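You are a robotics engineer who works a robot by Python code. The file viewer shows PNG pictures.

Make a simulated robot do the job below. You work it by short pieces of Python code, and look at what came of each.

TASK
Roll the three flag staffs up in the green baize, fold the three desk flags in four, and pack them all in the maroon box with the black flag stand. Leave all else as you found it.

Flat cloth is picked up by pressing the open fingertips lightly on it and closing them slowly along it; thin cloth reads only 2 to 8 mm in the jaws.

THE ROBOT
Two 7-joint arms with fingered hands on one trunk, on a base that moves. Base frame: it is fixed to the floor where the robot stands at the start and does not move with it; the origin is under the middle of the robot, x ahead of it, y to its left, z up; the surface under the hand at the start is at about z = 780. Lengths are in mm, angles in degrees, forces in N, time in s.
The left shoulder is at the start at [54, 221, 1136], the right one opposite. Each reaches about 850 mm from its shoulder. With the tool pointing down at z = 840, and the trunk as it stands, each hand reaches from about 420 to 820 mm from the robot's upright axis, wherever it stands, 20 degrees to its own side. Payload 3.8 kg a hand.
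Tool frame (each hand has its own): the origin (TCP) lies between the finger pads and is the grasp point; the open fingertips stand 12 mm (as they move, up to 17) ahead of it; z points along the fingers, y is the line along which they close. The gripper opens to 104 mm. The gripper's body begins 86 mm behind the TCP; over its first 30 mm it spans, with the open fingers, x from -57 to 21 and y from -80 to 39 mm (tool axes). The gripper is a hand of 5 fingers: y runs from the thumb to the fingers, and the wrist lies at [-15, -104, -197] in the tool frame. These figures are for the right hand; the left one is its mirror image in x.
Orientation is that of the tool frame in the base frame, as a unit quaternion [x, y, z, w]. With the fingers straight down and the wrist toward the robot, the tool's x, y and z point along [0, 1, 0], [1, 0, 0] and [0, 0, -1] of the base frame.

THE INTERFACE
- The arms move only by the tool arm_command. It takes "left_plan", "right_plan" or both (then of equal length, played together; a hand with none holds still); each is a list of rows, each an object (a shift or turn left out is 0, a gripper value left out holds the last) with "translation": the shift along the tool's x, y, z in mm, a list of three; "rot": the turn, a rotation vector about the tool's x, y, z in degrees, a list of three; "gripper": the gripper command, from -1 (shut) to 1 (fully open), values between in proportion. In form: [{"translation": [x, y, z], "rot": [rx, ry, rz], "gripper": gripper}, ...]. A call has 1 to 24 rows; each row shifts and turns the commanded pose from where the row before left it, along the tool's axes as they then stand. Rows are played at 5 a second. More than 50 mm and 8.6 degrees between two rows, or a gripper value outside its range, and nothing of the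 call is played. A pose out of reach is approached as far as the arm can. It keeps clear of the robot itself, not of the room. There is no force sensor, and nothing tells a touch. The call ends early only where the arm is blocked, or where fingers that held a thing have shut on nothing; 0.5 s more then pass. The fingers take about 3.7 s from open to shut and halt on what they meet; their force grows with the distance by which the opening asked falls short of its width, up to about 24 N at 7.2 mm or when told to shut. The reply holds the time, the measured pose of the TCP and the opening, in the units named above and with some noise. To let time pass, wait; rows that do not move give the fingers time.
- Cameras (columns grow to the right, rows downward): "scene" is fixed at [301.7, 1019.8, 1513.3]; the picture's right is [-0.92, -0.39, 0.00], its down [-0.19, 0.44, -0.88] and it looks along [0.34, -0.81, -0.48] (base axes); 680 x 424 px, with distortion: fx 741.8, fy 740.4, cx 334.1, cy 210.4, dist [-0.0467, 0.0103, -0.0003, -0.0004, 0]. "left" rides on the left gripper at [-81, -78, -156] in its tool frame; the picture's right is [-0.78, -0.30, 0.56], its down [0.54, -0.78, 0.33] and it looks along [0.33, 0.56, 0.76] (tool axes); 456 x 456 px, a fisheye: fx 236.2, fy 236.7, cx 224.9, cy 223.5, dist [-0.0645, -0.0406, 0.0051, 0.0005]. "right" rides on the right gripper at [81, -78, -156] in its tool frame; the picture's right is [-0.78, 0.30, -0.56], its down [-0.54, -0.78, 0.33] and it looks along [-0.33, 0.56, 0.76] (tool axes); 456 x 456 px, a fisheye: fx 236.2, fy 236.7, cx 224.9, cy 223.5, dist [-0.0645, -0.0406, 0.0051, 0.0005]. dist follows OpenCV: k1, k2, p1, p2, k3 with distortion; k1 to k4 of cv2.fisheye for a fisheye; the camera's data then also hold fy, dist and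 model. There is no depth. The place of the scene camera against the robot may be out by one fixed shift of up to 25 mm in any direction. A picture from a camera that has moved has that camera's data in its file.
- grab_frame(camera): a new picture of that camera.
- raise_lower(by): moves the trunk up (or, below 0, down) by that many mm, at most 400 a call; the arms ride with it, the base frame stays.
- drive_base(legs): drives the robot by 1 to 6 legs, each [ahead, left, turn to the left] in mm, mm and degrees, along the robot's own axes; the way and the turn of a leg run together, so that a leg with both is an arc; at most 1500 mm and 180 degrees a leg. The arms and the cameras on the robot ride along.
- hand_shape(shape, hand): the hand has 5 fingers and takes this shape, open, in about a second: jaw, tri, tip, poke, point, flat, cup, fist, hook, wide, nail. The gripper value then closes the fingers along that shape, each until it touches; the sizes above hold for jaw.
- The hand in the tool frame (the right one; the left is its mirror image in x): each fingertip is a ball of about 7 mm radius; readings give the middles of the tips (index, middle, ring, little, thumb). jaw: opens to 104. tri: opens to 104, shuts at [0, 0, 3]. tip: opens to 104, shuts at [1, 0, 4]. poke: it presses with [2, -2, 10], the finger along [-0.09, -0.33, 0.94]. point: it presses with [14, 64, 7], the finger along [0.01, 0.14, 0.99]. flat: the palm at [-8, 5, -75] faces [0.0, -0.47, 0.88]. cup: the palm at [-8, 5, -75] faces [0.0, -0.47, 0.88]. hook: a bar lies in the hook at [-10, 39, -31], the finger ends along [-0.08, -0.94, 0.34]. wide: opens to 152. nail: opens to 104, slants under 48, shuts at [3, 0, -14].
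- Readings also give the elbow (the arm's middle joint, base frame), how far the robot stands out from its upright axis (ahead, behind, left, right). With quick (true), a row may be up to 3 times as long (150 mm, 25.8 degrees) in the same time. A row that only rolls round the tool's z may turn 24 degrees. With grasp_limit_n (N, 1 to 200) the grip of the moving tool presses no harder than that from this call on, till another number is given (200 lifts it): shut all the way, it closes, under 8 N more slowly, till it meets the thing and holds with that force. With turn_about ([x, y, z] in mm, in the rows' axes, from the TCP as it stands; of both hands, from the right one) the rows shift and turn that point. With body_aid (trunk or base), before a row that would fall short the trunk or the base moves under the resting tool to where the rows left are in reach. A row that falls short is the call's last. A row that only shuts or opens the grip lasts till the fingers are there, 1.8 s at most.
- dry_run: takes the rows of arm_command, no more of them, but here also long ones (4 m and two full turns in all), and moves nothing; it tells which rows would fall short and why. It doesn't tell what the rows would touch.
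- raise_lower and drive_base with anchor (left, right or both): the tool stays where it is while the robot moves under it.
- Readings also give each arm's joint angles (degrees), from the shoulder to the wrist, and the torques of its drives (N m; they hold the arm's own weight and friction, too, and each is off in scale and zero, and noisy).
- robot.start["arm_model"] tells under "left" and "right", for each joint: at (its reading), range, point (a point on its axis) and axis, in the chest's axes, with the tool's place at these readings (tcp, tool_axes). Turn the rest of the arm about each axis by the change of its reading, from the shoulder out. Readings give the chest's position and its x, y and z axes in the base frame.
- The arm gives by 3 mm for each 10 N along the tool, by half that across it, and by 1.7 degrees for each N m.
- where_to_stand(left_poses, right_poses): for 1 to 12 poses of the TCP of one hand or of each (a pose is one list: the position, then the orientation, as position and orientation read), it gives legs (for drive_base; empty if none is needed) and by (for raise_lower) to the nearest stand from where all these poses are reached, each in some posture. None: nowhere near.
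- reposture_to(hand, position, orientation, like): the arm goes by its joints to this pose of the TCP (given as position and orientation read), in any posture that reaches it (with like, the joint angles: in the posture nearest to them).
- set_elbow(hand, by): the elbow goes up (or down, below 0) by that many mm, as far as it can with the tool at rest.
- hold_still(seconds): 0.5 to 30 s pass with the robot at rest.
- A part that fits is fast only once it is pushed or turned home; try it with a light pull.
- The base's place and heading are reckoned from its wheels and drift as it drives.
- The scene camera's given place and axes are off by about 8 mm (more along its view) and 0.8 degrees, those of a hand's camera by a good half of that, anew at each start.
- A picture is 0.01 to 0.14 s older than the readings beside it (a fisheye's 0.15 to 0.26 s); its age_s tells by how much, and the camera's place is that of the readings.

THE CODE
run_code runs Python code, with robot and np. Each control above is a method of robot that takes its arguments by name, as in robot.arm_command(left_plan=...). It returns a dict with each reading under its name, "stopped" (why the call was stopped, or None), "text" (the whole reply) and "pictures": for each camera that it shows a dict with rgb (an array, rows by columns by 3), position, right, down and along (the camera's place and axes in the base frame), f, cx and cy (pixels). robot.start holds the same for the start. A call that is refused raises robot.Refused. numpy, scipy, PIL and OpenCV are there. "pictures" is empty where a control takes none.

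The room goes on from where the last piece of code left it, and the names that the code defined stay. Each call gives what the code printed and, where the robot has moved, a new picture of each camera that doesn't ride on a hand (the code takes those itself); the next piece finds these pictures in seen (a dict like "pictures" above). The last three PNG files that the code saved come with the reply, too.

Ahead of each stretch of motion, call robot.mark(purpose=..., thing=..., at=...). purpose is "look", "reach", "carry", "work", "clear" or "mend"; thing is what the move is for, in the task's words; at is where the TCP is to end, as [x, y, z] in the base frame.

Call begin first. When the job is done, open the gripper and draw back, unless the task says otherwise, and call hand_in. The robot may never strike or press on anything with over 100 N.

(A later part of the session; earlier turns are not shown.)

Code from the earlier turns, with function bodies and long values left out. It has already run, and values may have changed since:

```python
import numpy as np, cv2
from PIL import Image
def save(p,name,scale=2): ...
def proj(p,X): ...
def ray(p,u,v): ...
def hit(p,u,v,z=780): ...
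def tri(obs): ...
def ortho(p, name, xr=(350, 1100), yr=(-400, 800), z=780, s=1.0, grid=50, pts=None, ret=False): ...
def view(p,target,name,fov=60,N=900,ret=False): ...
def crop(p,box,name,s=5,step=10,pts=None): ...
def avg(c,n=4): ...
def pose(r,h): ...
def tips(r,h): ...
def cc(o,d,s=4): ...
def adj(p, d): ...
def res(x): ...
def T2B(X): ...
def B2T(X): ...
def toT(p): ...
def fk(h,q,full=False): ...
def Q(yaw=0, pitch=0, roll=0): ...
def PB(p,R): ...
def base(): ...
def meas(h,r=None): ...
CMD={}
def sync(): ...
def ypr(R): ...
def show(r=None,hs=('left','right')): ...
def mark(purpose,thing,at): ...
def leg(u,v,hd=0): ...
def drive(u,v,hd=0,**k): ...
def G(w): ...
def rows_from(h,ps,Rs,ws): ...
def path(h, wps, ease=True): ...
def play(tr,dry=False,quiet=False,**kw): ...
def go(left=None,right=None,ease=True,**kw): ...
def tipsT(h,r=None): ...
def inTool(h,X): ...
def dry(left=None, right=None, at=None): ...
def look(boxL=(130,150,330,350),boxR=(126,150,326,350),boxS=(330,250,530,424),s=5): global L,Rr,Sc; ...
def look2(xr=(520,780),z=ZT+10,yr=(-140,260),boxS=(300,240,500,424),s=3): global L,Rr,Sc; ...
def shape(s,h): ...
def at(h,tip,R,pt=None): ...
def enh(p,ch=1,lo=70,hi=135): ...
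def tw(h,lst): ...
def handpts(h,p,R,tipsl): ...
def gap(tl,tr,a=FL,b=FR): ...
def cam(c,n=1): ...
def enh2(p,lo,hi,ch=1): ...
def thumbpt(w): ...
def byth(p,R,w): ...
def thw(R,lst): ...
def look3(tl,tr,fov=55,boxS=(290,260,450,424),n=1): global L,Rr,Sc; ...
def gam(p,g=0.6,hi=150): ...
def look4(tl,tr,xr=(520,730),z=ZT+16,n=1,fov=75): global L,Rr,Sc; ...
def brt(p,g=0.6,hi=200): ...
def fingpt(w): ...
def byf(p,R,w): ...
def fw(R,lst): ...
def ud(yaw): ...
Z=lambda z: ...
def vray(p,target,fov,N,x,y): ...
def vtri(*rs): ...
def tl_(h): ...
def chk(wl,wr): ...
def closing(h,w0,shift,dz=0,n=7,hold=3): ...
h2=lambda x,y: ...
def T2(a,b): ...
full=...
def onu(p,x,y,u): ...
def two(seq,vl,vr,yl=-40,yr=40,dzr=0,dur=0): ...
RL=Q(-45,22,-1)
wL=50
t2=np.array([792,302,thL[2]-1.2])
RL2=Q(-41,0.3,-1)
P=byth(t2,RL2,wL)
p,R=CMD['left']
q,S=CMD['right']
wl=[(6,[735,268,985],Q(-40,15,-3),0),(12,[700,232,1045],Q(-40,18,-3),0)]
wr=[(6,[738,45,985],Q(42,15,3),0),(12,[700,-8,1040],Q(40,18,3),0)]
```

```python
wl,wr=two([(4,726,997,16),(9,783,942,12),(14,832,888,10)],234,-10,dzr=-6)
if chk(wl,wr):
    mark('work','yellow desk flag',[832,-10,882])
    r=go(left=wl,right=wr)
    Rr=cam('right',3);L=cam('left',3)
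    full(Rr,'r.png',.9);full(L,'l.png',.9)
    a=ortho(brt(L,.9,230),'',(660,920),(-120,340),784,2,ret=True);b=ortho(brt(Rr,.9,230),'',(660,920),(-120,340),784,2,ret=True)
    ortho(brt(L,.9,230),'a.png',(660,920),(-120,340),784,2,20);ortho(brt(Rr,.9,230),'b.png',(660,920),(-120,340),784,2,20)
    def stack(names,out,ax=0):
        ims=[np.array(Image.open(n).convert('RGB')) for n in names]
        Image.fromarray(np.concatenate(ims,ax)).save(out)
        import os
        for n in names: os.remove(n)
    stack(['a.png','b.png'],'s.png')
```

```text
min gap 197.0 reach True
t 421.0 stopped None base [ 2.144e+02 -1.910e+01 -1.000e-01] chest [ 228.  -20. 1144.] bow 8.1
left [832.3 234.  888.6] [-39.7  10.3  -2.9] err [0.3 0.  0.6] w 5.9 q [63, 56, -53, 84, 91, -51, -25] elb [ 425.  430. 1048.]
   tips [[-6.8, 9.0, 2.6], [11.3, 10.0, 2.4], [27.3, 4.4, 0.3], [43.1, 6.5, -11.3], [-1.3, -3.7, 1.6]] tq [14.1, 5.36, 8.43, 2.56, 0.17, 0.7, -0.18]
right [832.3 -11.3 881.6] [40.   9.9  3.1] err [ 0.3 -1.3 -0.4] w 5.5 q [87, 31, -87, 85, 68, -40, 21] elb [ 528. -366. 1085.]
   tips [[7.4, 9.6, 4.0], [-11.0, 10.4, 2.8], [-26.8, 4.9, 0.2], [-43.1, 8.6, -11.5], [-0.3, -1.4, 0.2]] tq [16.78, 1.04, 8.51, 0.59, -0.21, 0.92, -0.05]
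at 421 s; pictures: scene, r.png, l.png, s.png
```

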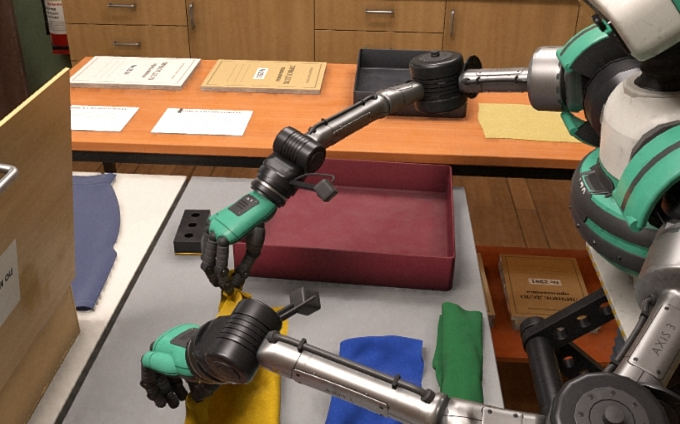

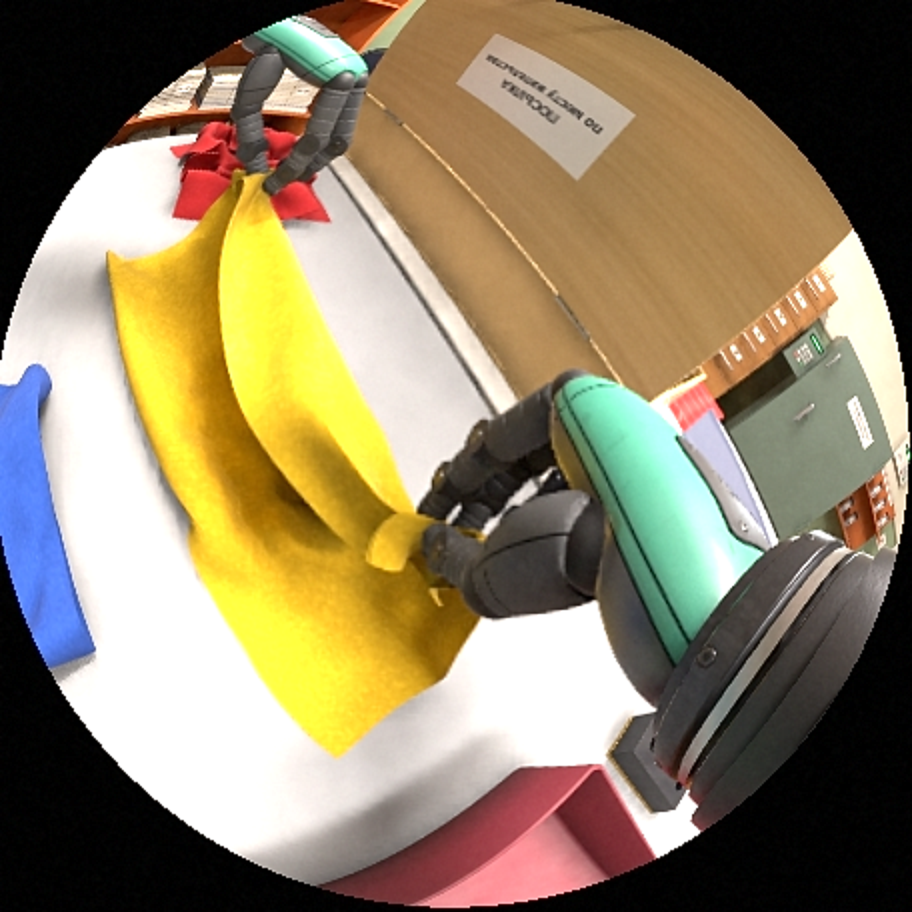

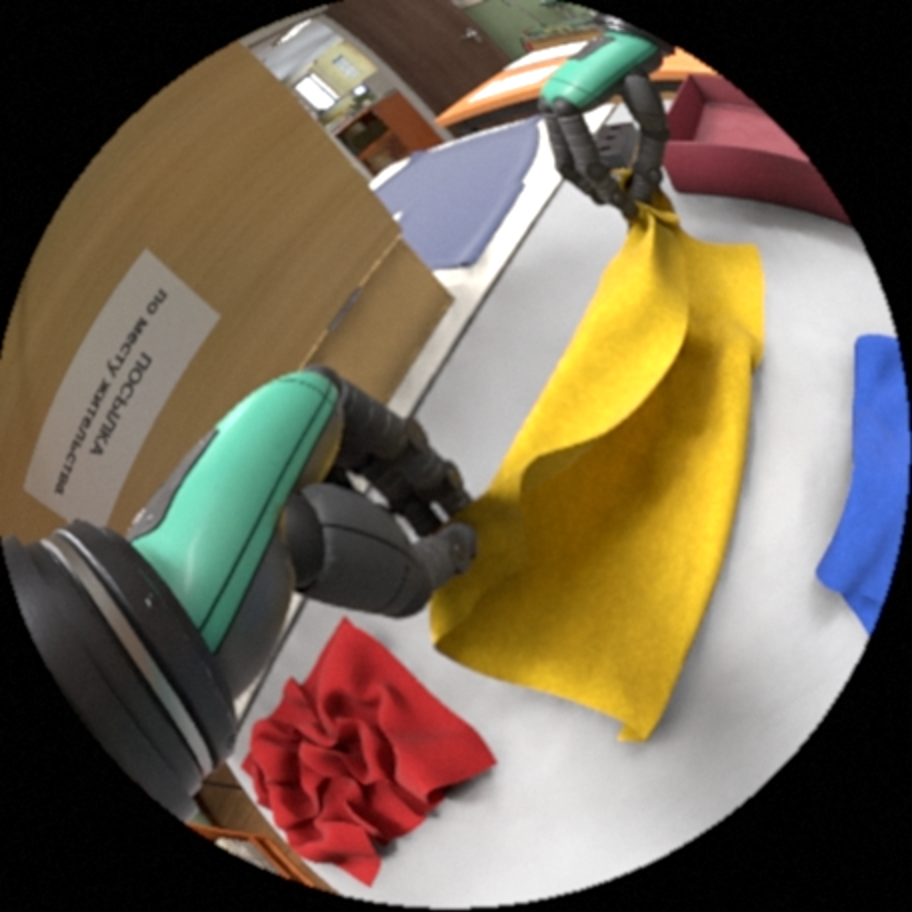

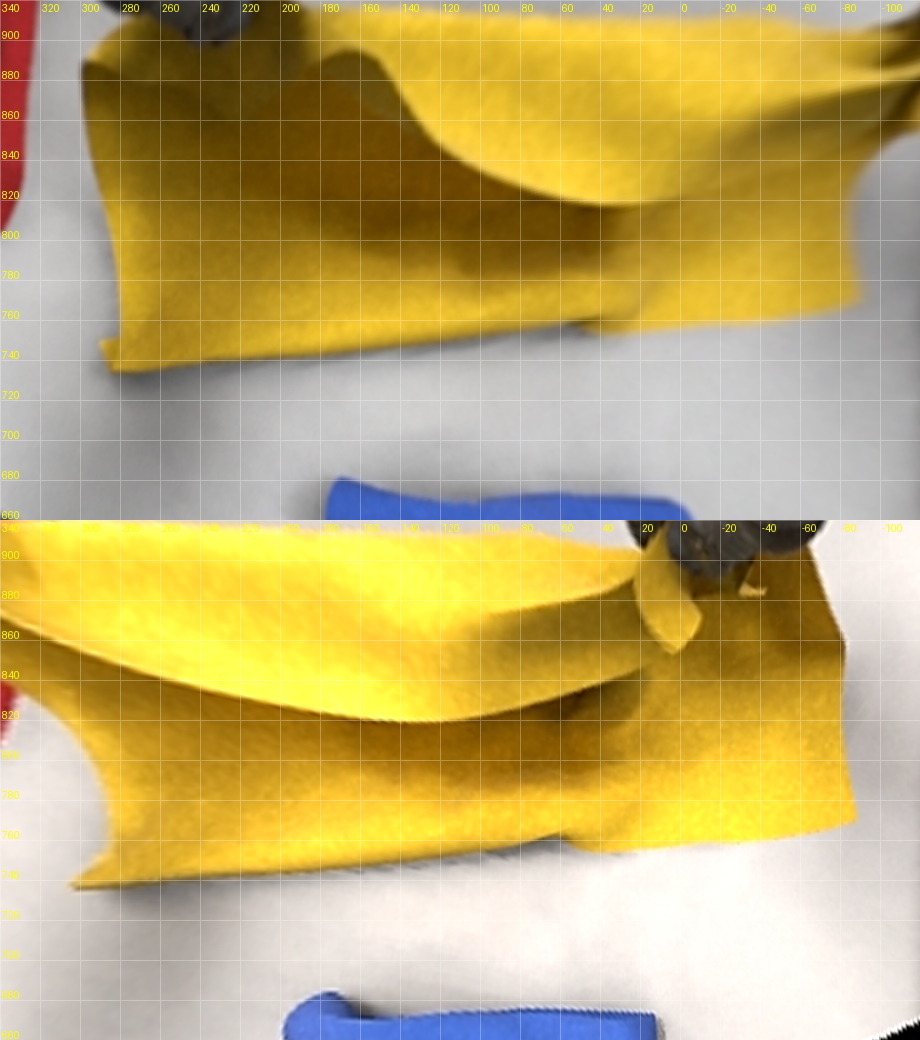

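```python
wl=[(6,[884,234,888],Q(-40,12,-3),0)]
wr=[(6,[856,-9,878],Q(40,12,3),0)]
if chk(wl,wr):
    mark('work','yellow desk flag',[884,234,888])
    r=go(left=wl,right=wr)
    Rr=cam('right',3);L=cam('left',3)
    full(Rr,'r.png',.9);full(L,'l.png',.9)
    ortho(brt(L,.9,230),'a.png',(700,960),(-120,340),784,2,20);ortho(brt(Rr,.9,230),'b.png',(700,960),(-120,340),784,2,20)
    stack(['a.png','b.png'],'s.png')
```

```text
min gap 200.0 reach True
t 423.1 stopped None base [ 2.143e+02 -1.910e+01 -1.000e-01] chest [ 228.  -20. 1144.] bow 8.1
left [884.5 233.8 888.3] [-39.9  12.   -3. ] err [ 0.5 -0.2  0.3] w 5.9 q [68, 46, -52, 67, 93, -54, -34] elb [ 466.  394. 1042.]
   tips [[-6.8, 9.0, 2.6], [11.3, 10.0, 2.4], [27.3, 4.4, 0.3], [43.1, 6.5, -11.3], [-1.3, -3.7, 1.6]] tq [15.32, 5.14, 7.53, 3.45, 0.3, 0.76, -0.16]
right [856.7  -9.7 877.7] [40.1 11.9  3. ] err [ 0.7 -0.7 -0.3] w 5.5 q [86, 28, -86, 78, 71, -37, 15] elb [ 533. -354. 1080.]
   tips [[7.4, 9.6, 4.0], [-11.0, 10.4, 2.8], [-26.8, 4.9, 0.2], [-43.1, 8.6, -11.5], [-0.3, -1.4, 0.2]] tq [17.23, 1.01, 8.42, 0.71, -0.12, 0.88, -0.07]
at 423 s; pictures: scene, r.png, l.png, s.png
```

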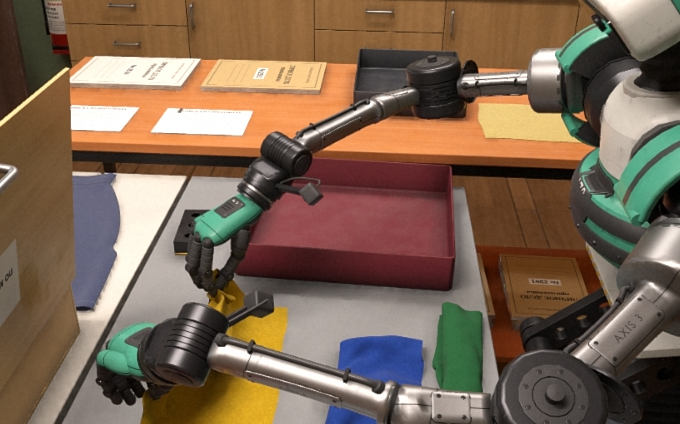

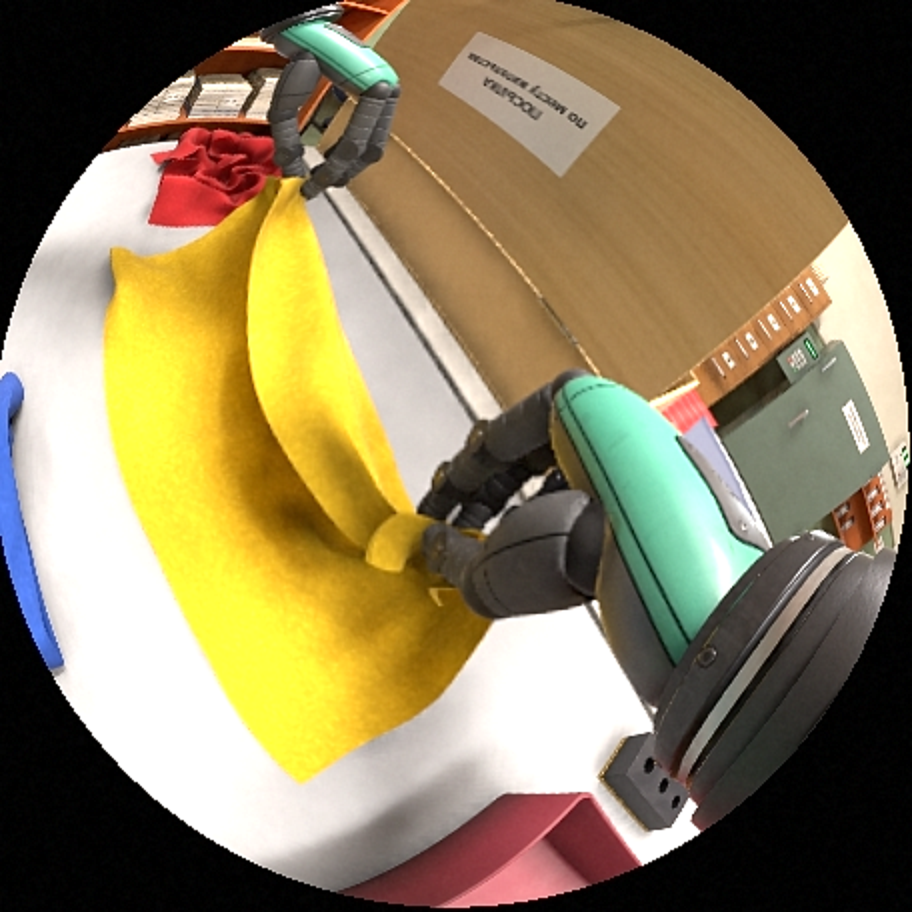

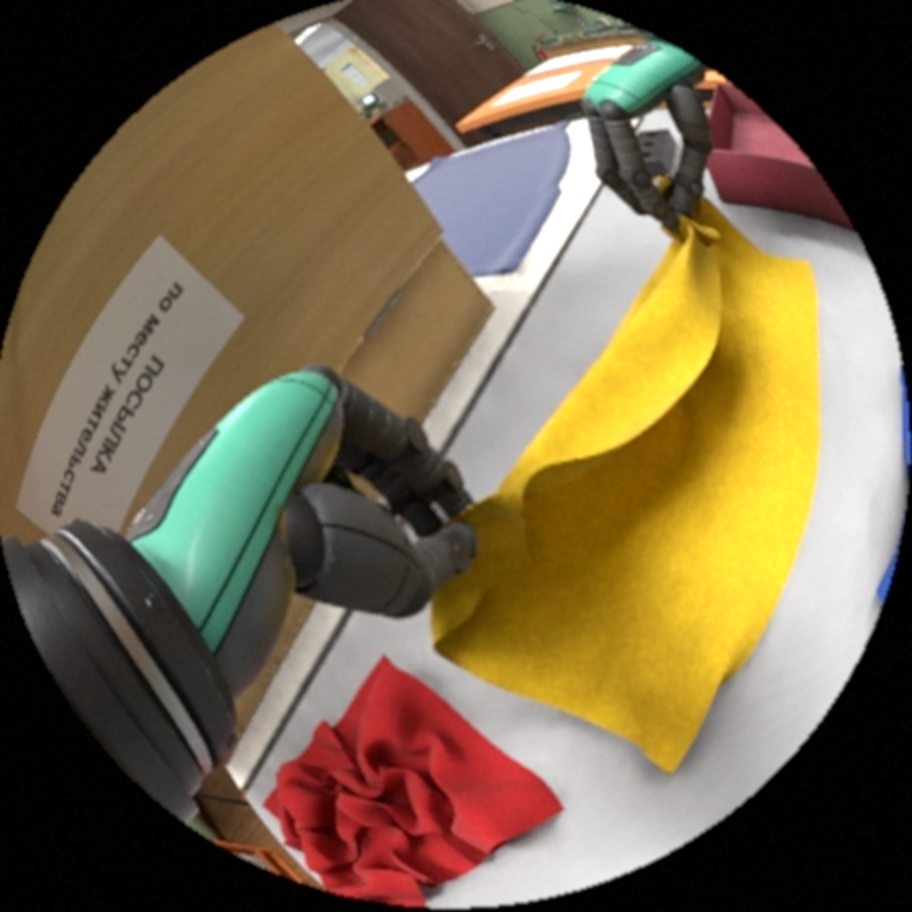

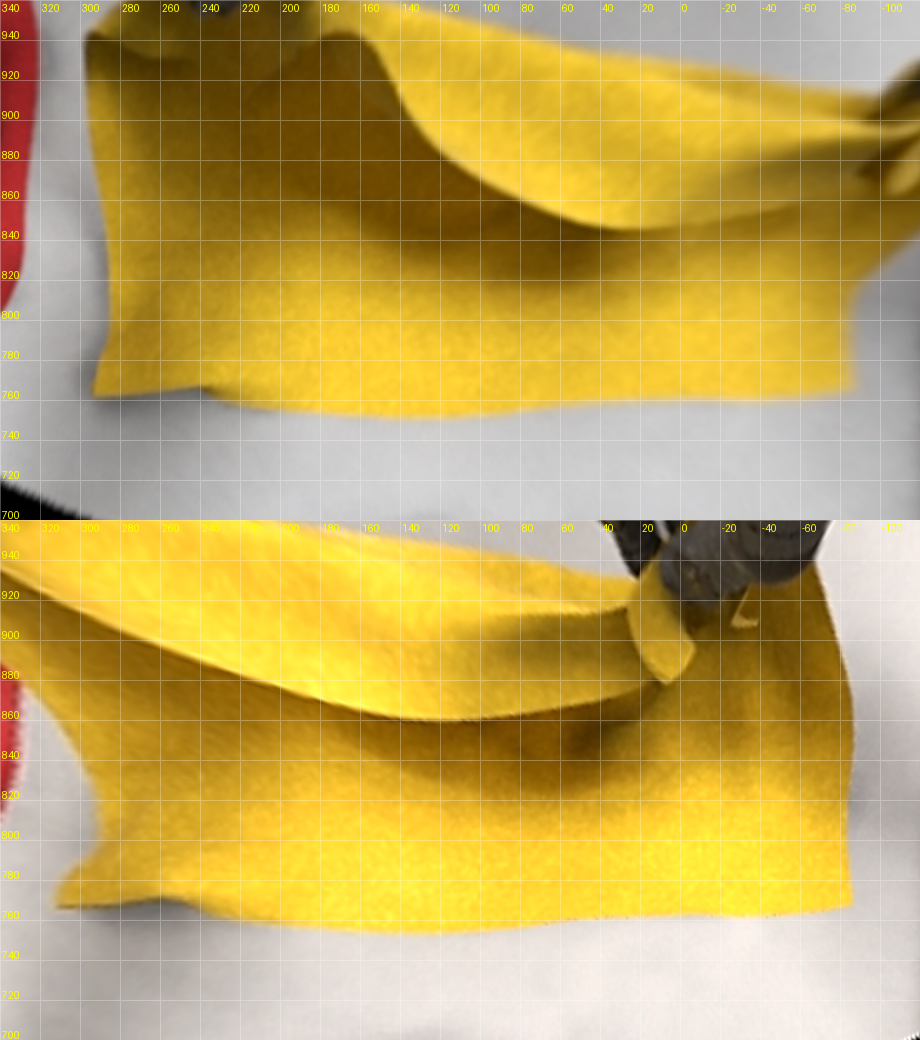

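```python
wl=[(4,[908,234,886],Q(-40,12,-3),0),(9,[850,236,880],Q(-40,-2,-3),0),(15,[782,238,846],Q(-40,-22,-3),0)]
wr=[(4,[862,-8,877],Q(40,12,3),0),(9,[832,-10,874],Q(40,-2,3),0),(15,[787,-11,846],Q(40,-22,3),0)]
dry(left=[([908,234,886],Q(-40,12,-3)),([782,238,846],Q(-40,-22,-3)),([808,238,803],Q(-40,-18,-3))],right=[([862,-8,877],Q(40,12,3)),([787,-11,846],Q(40,-22,3)),([812,-11,806],Q(40,-18,3))])
if chk(wl,wr):
    mark('work','yellow desk flag',[808,238,803])
    r=go(left=wl,right=wr)
    Rr=cam('right',3);L=cam('left',3)
    full(Rr,'r.png',.9);full(L,'l.png',.9)
    ortho(brt(L,.9,230),'a.png',(700,960),(-120,340),784,2,20);ortho(brt(Rr,.9,230),'b.png',(700,960),(-120,340),784,2,20)
    stack(['a.png','b.png'],'s.png')
```

```text
every row is in reach
--
min gap 105.0 reach True
t 426.7 stopped None base [ 2.143e+02 -1.910e+01 -1.000e-01] chest [ 228.  -20. 1144.] bow 8.2
left [782.7 238.2 846.6] [-39.6 -21.8  -2.7] err [0.7 0.2 0.6] w 5.9 q [75, 47, -66, 77, 79, -78, -12] elb [ 474.  395. 1062.]
   tips [[-6.8, 9.0, 2.6], [11.3, 10.0, 2.4], [27.3, 4.4, 0.3], [43.1, 6.5, -11.3], [-1.3, -3.7, 1.6]] tq [14.74, 2.53, 7.69, 1.9, 0.04, 0.31, -0.26]
right [787.7 -11.8 845.5] [ 39.9 -22.    3.1] err [ 0.7 -0.8 -0.5] w 5.5 q [91, 14, -91, 64, 84, -69, 12] elb [ 557. -281. 1101.]
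   tips [[7.1, 10.4, 4.5], [-10.5, 10.4, 3.9], [-26.8, 4.9, 0.2], [-43.1, 8.6, -11.5], [0.8, -1.7, 0.4]] tq [17.89, -0.05, 7.3, -0.29, -0.02, 0.37, -0.06]
at 427 s; pictures: scene, r.png, l.png, s.png
```

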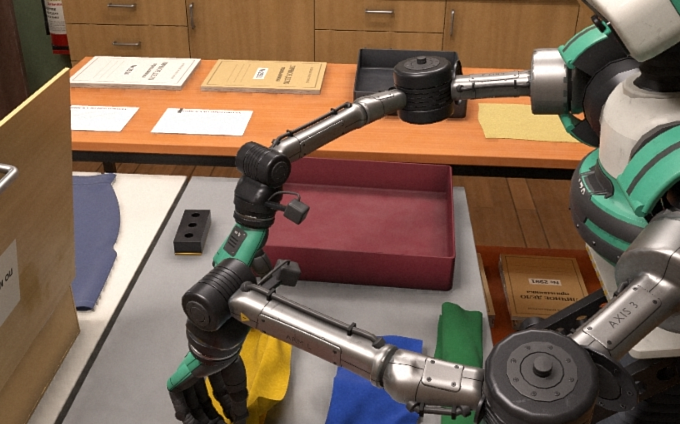

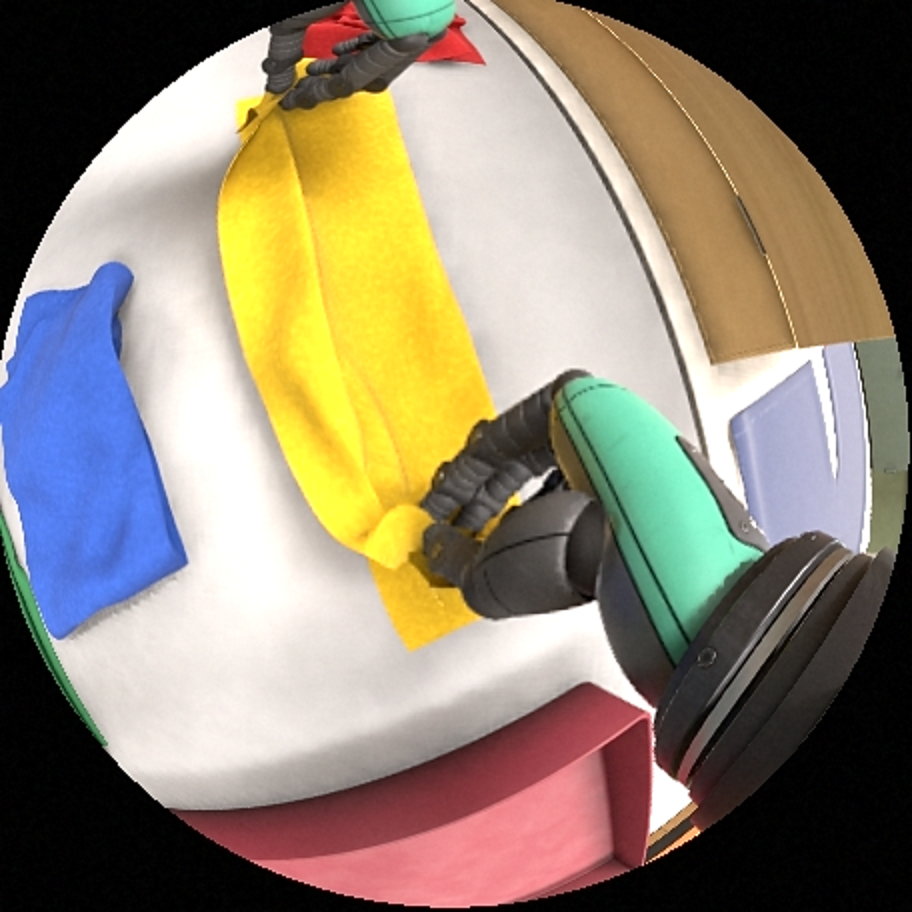

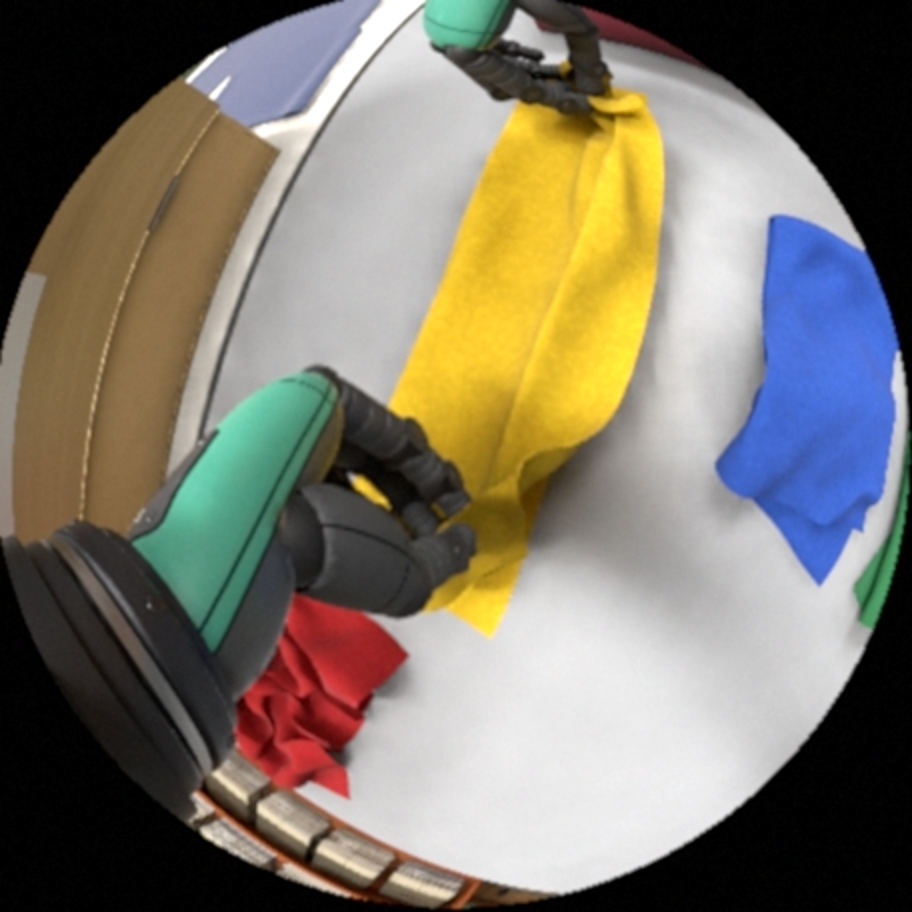

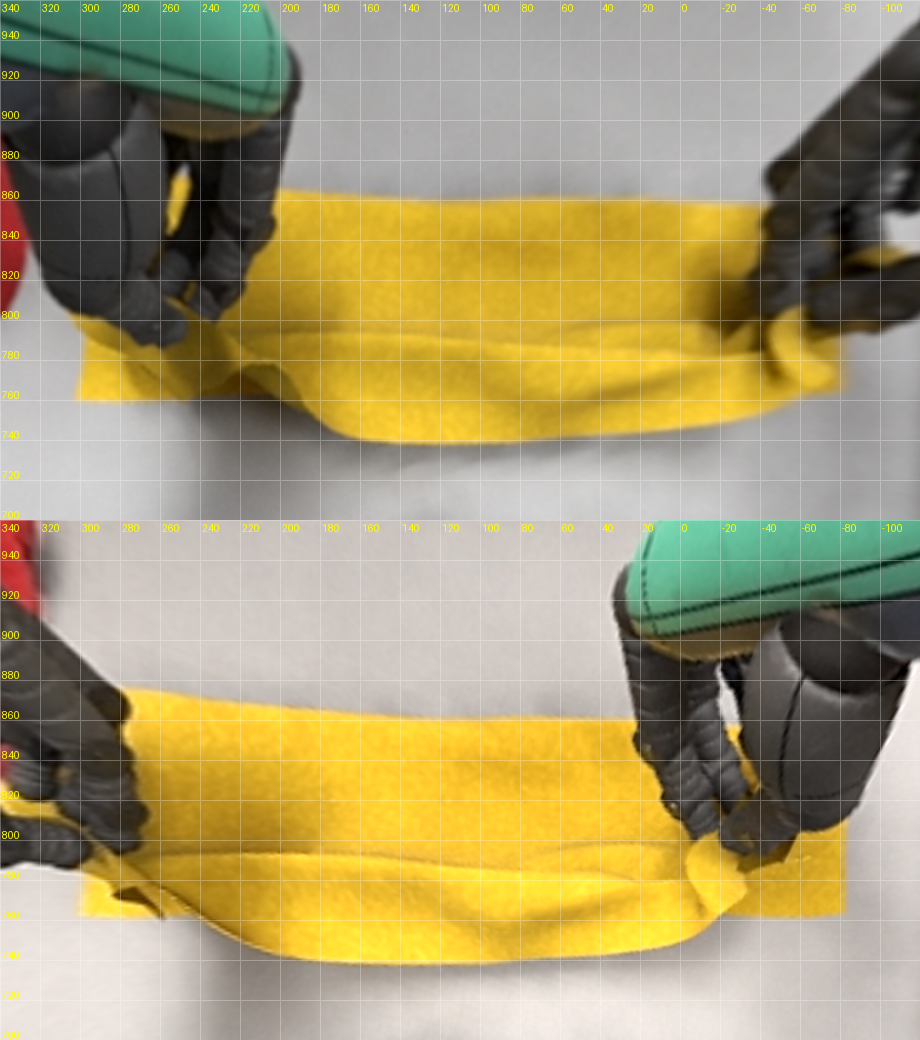

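```python
def landopen(h,P,yaw,roll,k0,wo=52,n=10,pit=0):
    # fingers stay, thumb sweeps out
    R=Q(yaw,pit,roll);f=P+R.apply(fingpt(5))
    return [(k0+n,byf(f,R,wo),R,wo)]
PLf=np.array([808,238,799.]);PRf=np.array([813,-11,803.])
wl=[(4,[784,238,823],Q(-40,-20,-3),0),(10,PLf,Q(-40,-4,-2),0)]
wr=[(4,[789,-11,826],Q(40,-20,3),0),(10,PRf,Q(40,-4,2),0)]
if chk(wl,wr):
    r=go(left=wl,right=wr)
    Rr=cam('right',2);L=cam('left',2)
    a=view(brt(Rr,.9,230),meas('right')[0],'',55,600,True);b=view(brt(L,.9,230),meas('left')[0],'',55,600,True)
    Image.fromarray(np.hstack([b,a])).save('l.png')
    ortho(brt(L,.9,230),'a.png',(700,920),(-120,340),786,2,20);ortho(brt(Rr,.9,230),'b.png',(700,920),(-120,340),786,2,20)
    stack(['a.png','b.png'],'s.png')
```

```text
min gap 106.0 reach True
t 429.6 stopped None base [ 2.144e+02 -1.910e+01 -1.000e-01] chest [ 228.  -20. 1144.] bow 8.2
left [808.8 237.6 799.8] [-39.8  -3.9  -1.9] err [ 0.8 -0.4  0.8] w 5.9 q [65, 52, -63, 79, 83, -55, -21] elb [ 442.  414. 1037.]
   tips [[-6.8, 9.0, 2.6], [11.3, 10.0, 2.4], [27.3, 4.4, 0.3], [43.1, 6.5, -11.3], [-1.3, -3.7, 1.6]] tq [13.85, 4.84, 8.13, 2.73, 0.14, 0.48, -0.2]
right [813.7 -12.1 803.4] [39.7 -3.9  2.1] err [ 0.7 -1.1  0.4] w 5.5 q [86, 23, -93, 74, 73, -47, 18] elb [ 541. -326. 1073.]
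   tips [[6.9, 9.5, 4.6], [-11.6, 9.6, 3.5], [-26.8, 4.9, 0.2], [-43.1, 8.6, -11.5], [0.8, -1.7, 0.4]] tq [16.76, 0.78, 7.39, 0.17, -0.15, 0.58, -0.06]
at 430 s; pictures: scene, l.png, s.png
```

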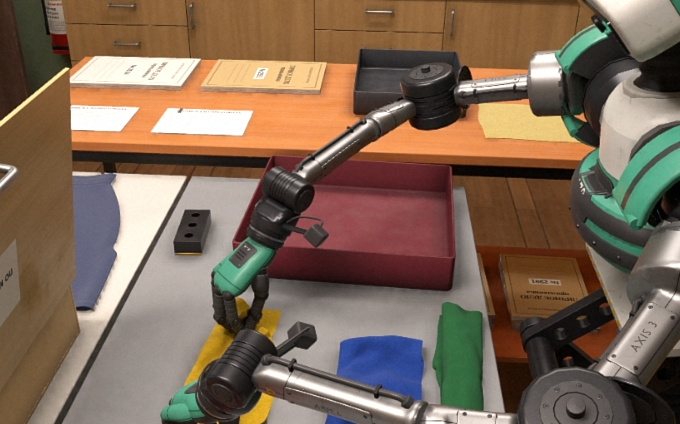

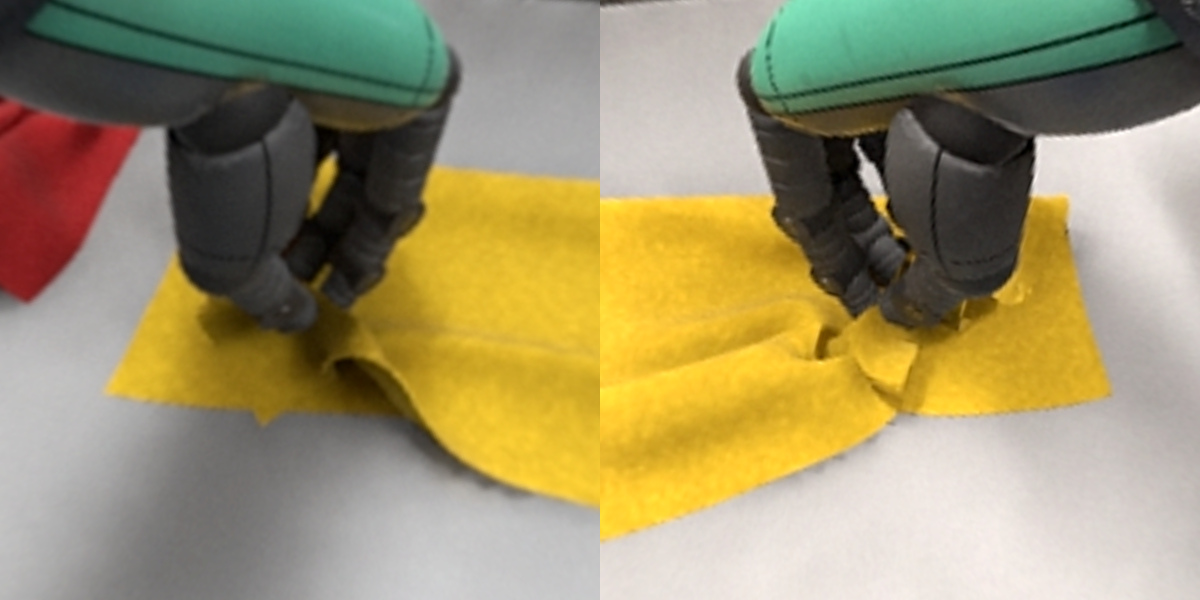

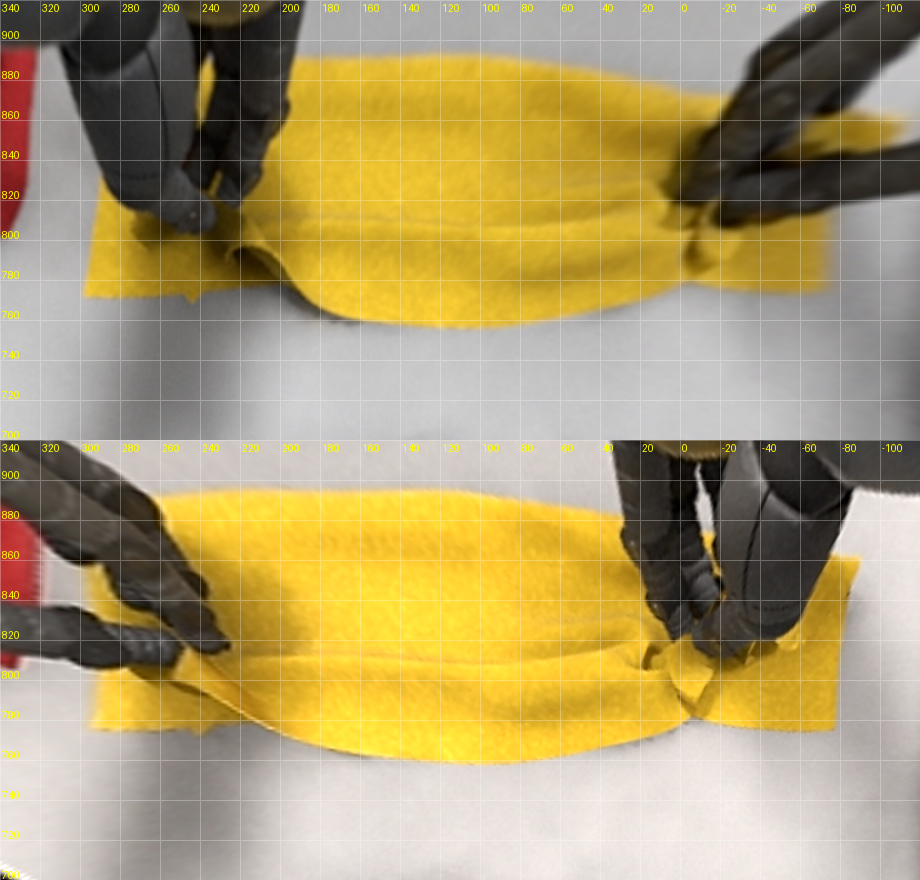

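```python
wl=landopen('left',PLf+Z(-1),-42,-1,0,54,11,1.5);wr=landopen('right',PRf+Z(-1),48,1,0,58,11,1)
wl+=[(15,wl[-1][1]+[0,2,40],None,None)];wr+=[(15,wr[-1][1]+[0,-2,40],None,None)]
if chk(wl,wr):
    mark('clear','yellow desk flag',wl[-1][1])
    r=go(left=wl,right=wr,ease=False)
    Rr=cam('right',3);L=cam('left',3)
    a=view(brt(Rr,.9,230),[800,-40,790],'',50,700,True);b=view(brt(L,.9,230),[800,260,790],'',50,700,True)
    Image.fromarray(np.hstack([b,a])).save('l.png')
    ortho(brt(L,.9,230),'a.png',(700,920),(-120,340),786,2,20);ortho(brt(Rr,.9,230),'b.png',(700,920),(-120,340),786,2,20)
    stack(['a.png','b.png'],'s.png')
```

```text
min gap 179.0 reach True
t 433.1 stopped None base [ 2.143e+02 -1.910e+01 -1.000e-01] chest [ 228.  -20. 1144.] bow 8.2
left [790.1 256.8 837.8] [-41.7   1.7  -1.1] err [0.3 0.4 0.4] w 53.2 q [62, 61, -58, 88, 89, -52, -25] elb [ 408.  444. 1051.]
   tips [[-6.5, 33.9, 3.7], [10.9, 34.0, 4.2], [27.6, 35.1, -0.2], [41.9, 36.7, -11.9], [-0.3, -34.7, 3.8]] tq [12.97, 6.1, 8.23, 2.27, 0.26, 0.56, -0.21]
right [795.6 -34.3 840.8] [48.   0.7  1. ] err [ 0.3 -1.6 -0.7] w 55.9 q [86, 32, -90, 86, 76, -45, 8] elb [ 524. -373. 1082.]
   tips [[6.3, 36.3, 3.8], [-10.8, 34.6, 4.7], [-26.9, 35.5, 0.2], [-42.7, 38.6, -12.4], [0.0, -36.8, 3.0]] tq [16.26, 0.63, 8.67, 0.26, 0.09, 0.73, -0.12]
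at 433 s; pictures: scene, l.png, s.png
```

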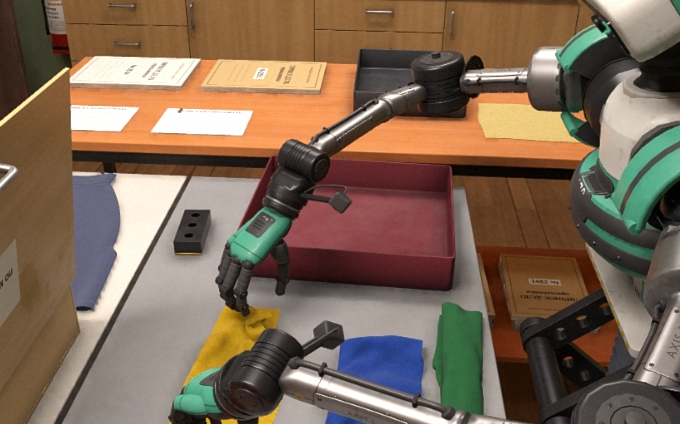

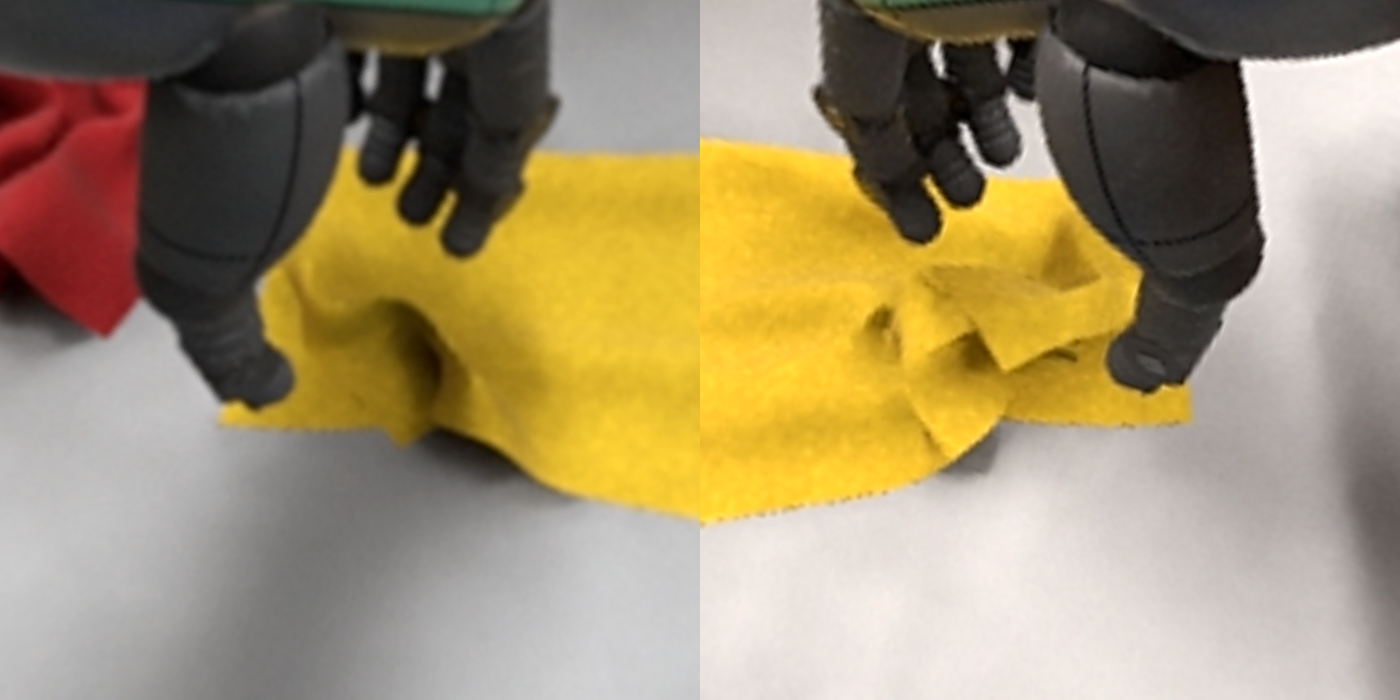

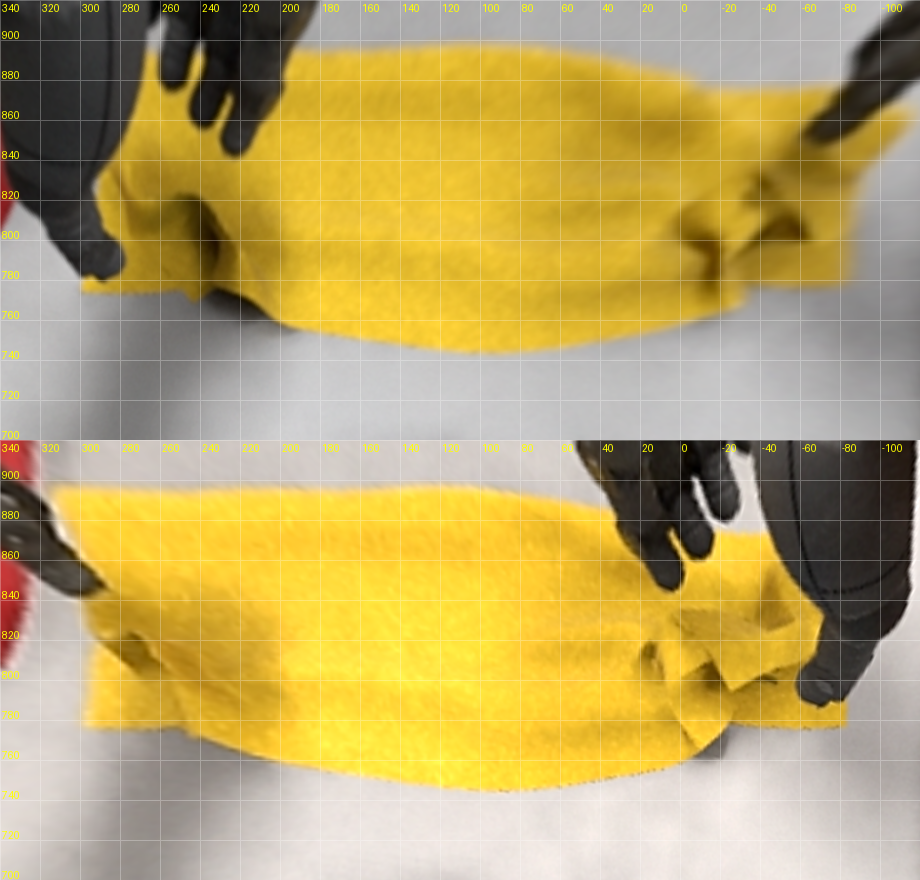

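```python
Rr=cam('right',8);L=cam('left',8);Sc=cam('scene',8)
def enh(im,lo=2,hi=98):
    g=im[...,0].astype(np.float32)*.5+im[...,1]*.5
    a,b=np.percentile(g,[lo,hi]);return np.clip((im.astype(np.float32)-a*.8)/(b-a*.8)*255,0,255).astype(np.uint8)
def gray(im,lo,hi):
    g=im[...,0].astype(np.float32)*.5+im[...,1]*.5
    return np.repeat(np.clip((g-lo)/(hi-lo)*255,0,255).astype(np.uint8)[...,None],3,2)
a=view(Rr,[810,-25,795],'',30,700,True);b=view(Sc,[810,-25,795],'',7,700,True);c=view(L,[810,-25,795],'',18,700,True)
Image.fromarray(np.hstack([gray(a,70,230),gray(b,50,200)])).save('r.png')
Image.fromarray(np.hstack([a,b])).save('s.png')
d=view(L,[800,250,795],'',30,700,True)
Image.fromarray(np.hstack([gray(d,50,220),gray(c,50,220)])).save('l.png')
```

```text
at 433 s; pictures: r.png, s.png, l.png
```

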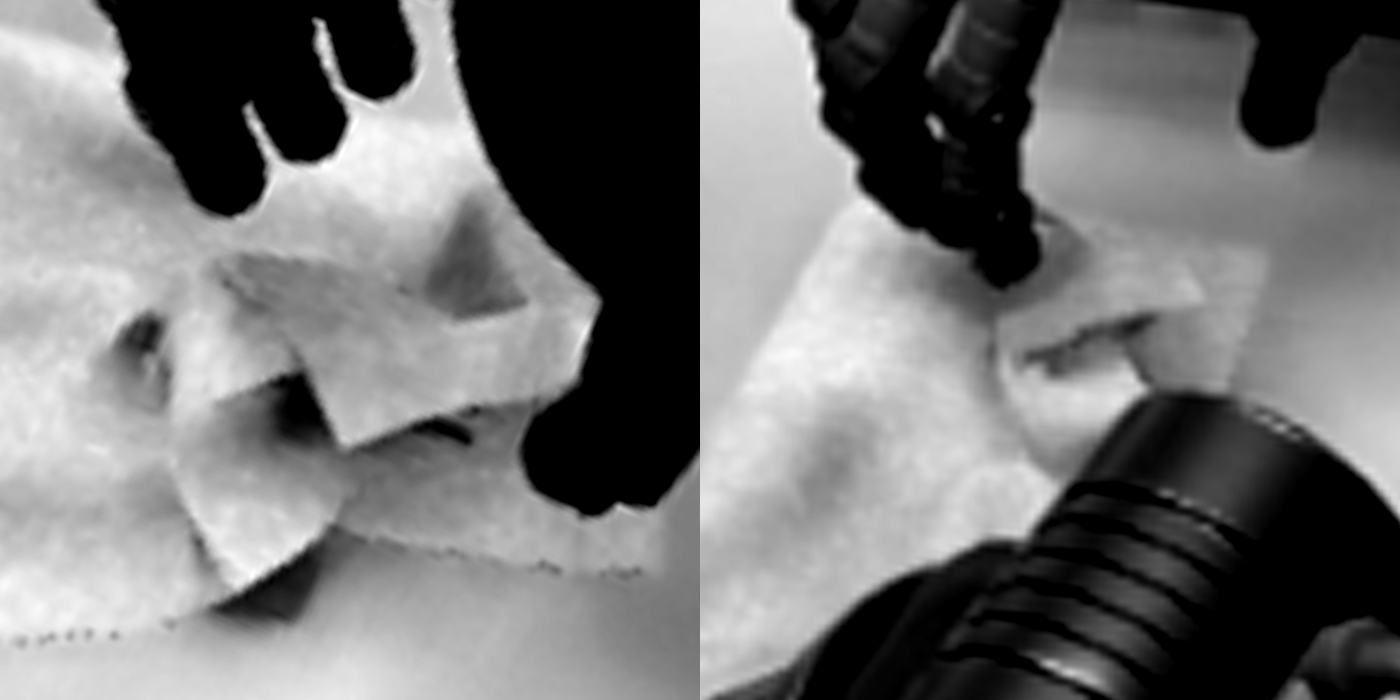

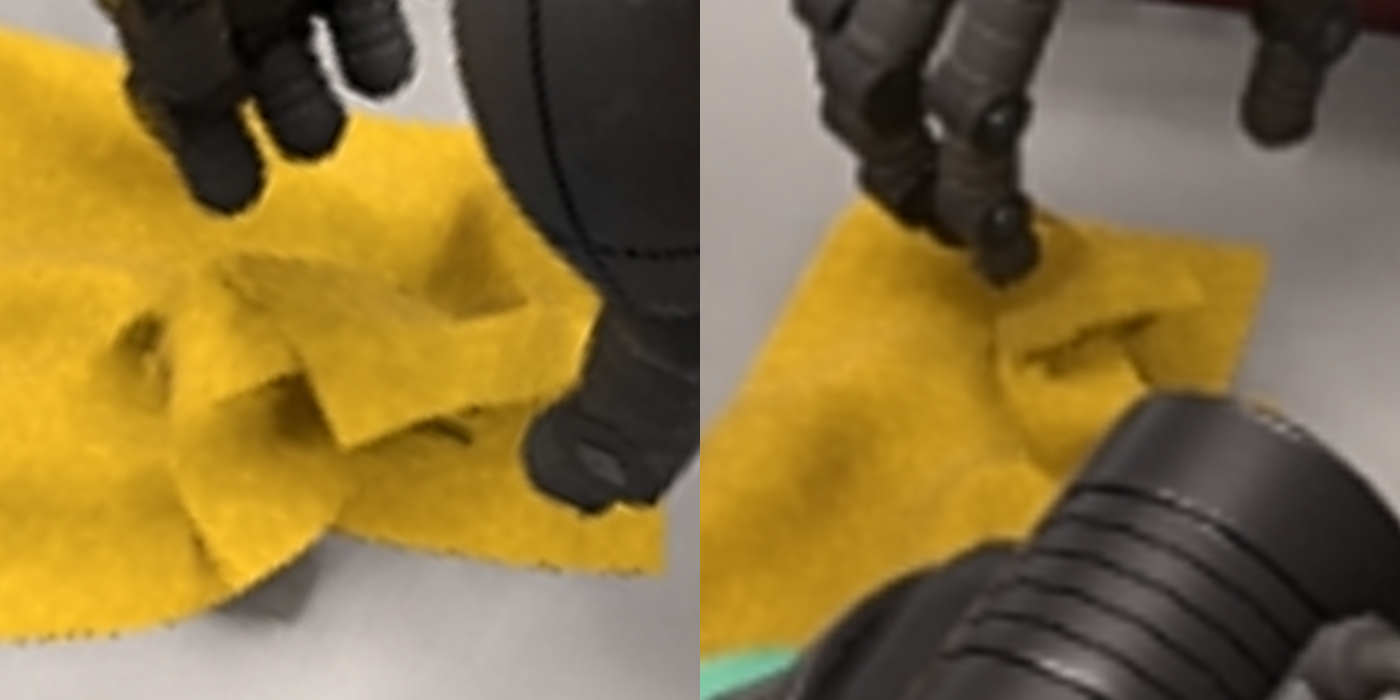

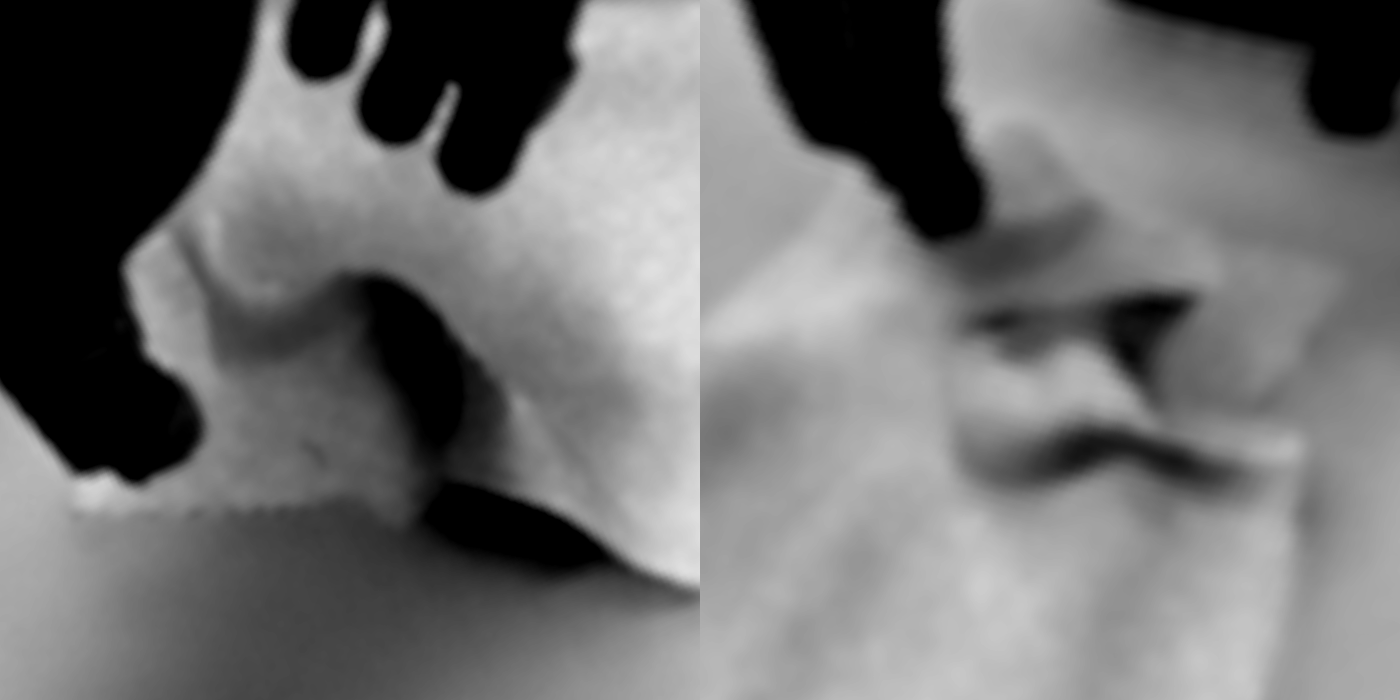

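```python
T=[810,-25,795]
try:
    print(vtri([(Rr,T,30,700,345,445),(Sc,T,7,700,1027-700,360)]))
    print(vtri([(Rr,T,30,700,345,445),(L,T,18,700,965-700,320)]))
    print(vtri([(Rr,T,30,700,580,385),(Sc,T,7,700,1203-700,300)]))
    print(vtri([(Rr,T,30,700,663,572),(Sc,T,7,700,1268-700,250)]))
    print(vtri([(Rr,T,30,700,238,588),(L,T,18,700,1130-700,435)]))
except Exception as e: print(e)
```

```text
setting an array element with a sequence. The requested array has an inhomogeneous shape after 1 dimensions. The detected shape was (6,) + inhomogeneous part.
at 433 s; pictures: none, as the robot has not moved
```

```python
T=[810,-25,795]
vr=lambda x,y:vray(Rr,T,30,700,x,y);vs=lambda x,y:vray(Sc,T,7,700,x-700,y);vl=lambda x,y:vray(L,T,18,700,x-700,y)
print('tab',vtri(vr(345,445),vs(1027,360)),vtri(vr(345,445),vl(965,320)))
print('fold',vtri(vr(580,385),vs(1203,300)),vtri(vr(580,385),vl(1215,280)))
print('bottom corner',vtri(vr(663,572),vs(1268,250)),vtri(vr(663,572),vl(1345,272)))
print('arch',vtri(vr(238,588),vl(1130,435)))
def onz(r,z): o,w=r;return (o+w*(z-o[2])/w[2]).round(0)
for z in (790,800,810): print(z,onz(vr(345,445),z),onz(vr(460,435),z),onz(vr(580,385),z),onz(vr(215,265),z),onz(vr(238,588),z))
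print(Rr['position'],L['position'])
```

```text
tab (array([806.8, -27. , 784.4]), [np.float64(9.8), np.float64(9.8)]) (array([809.8, -23.5, 792. ]), [np.float64(16.0), np.float64(16.0)])
fold (array([794.6, -63.2, 792.4]), [np.float64(12.6), np.float64(12.6)]) (array([801.9, -66.8, 792.2]), [np.float64(6.0), np.float64(6.0)])
bottom corner (array([775.9, -83.1, 784.6]), [np.float64(1.6), np.float64(1.6)]) (array([777. , -83. , 786.9]), [np.float64(0.4), np.float64(0.4)])
arch (array([776.8,  -9.5, 790.7]), [np.float64(12.0), np.float64(12.0)])
790 [793. -26. 790.] [797. -46. 790.] [810. -68. 790.] [829.   3. 790.] [764. -11. 790.]
800 [788. -27. 800.] [792. -46. 800.] [804. -66. 800.] [822.   1. 800.] [761. -13. 800.]
810 [783. -27. 810.] [787. -46. 810.] [798. -65. 810.] [816.  -1. 810.] [757. -14. 810.]
[687.82875883 -38.94999949 998.39264899] [677.20145731 254.65173837 996.17752561]
at 433 s; pictures: none, as the robot has not moved
```

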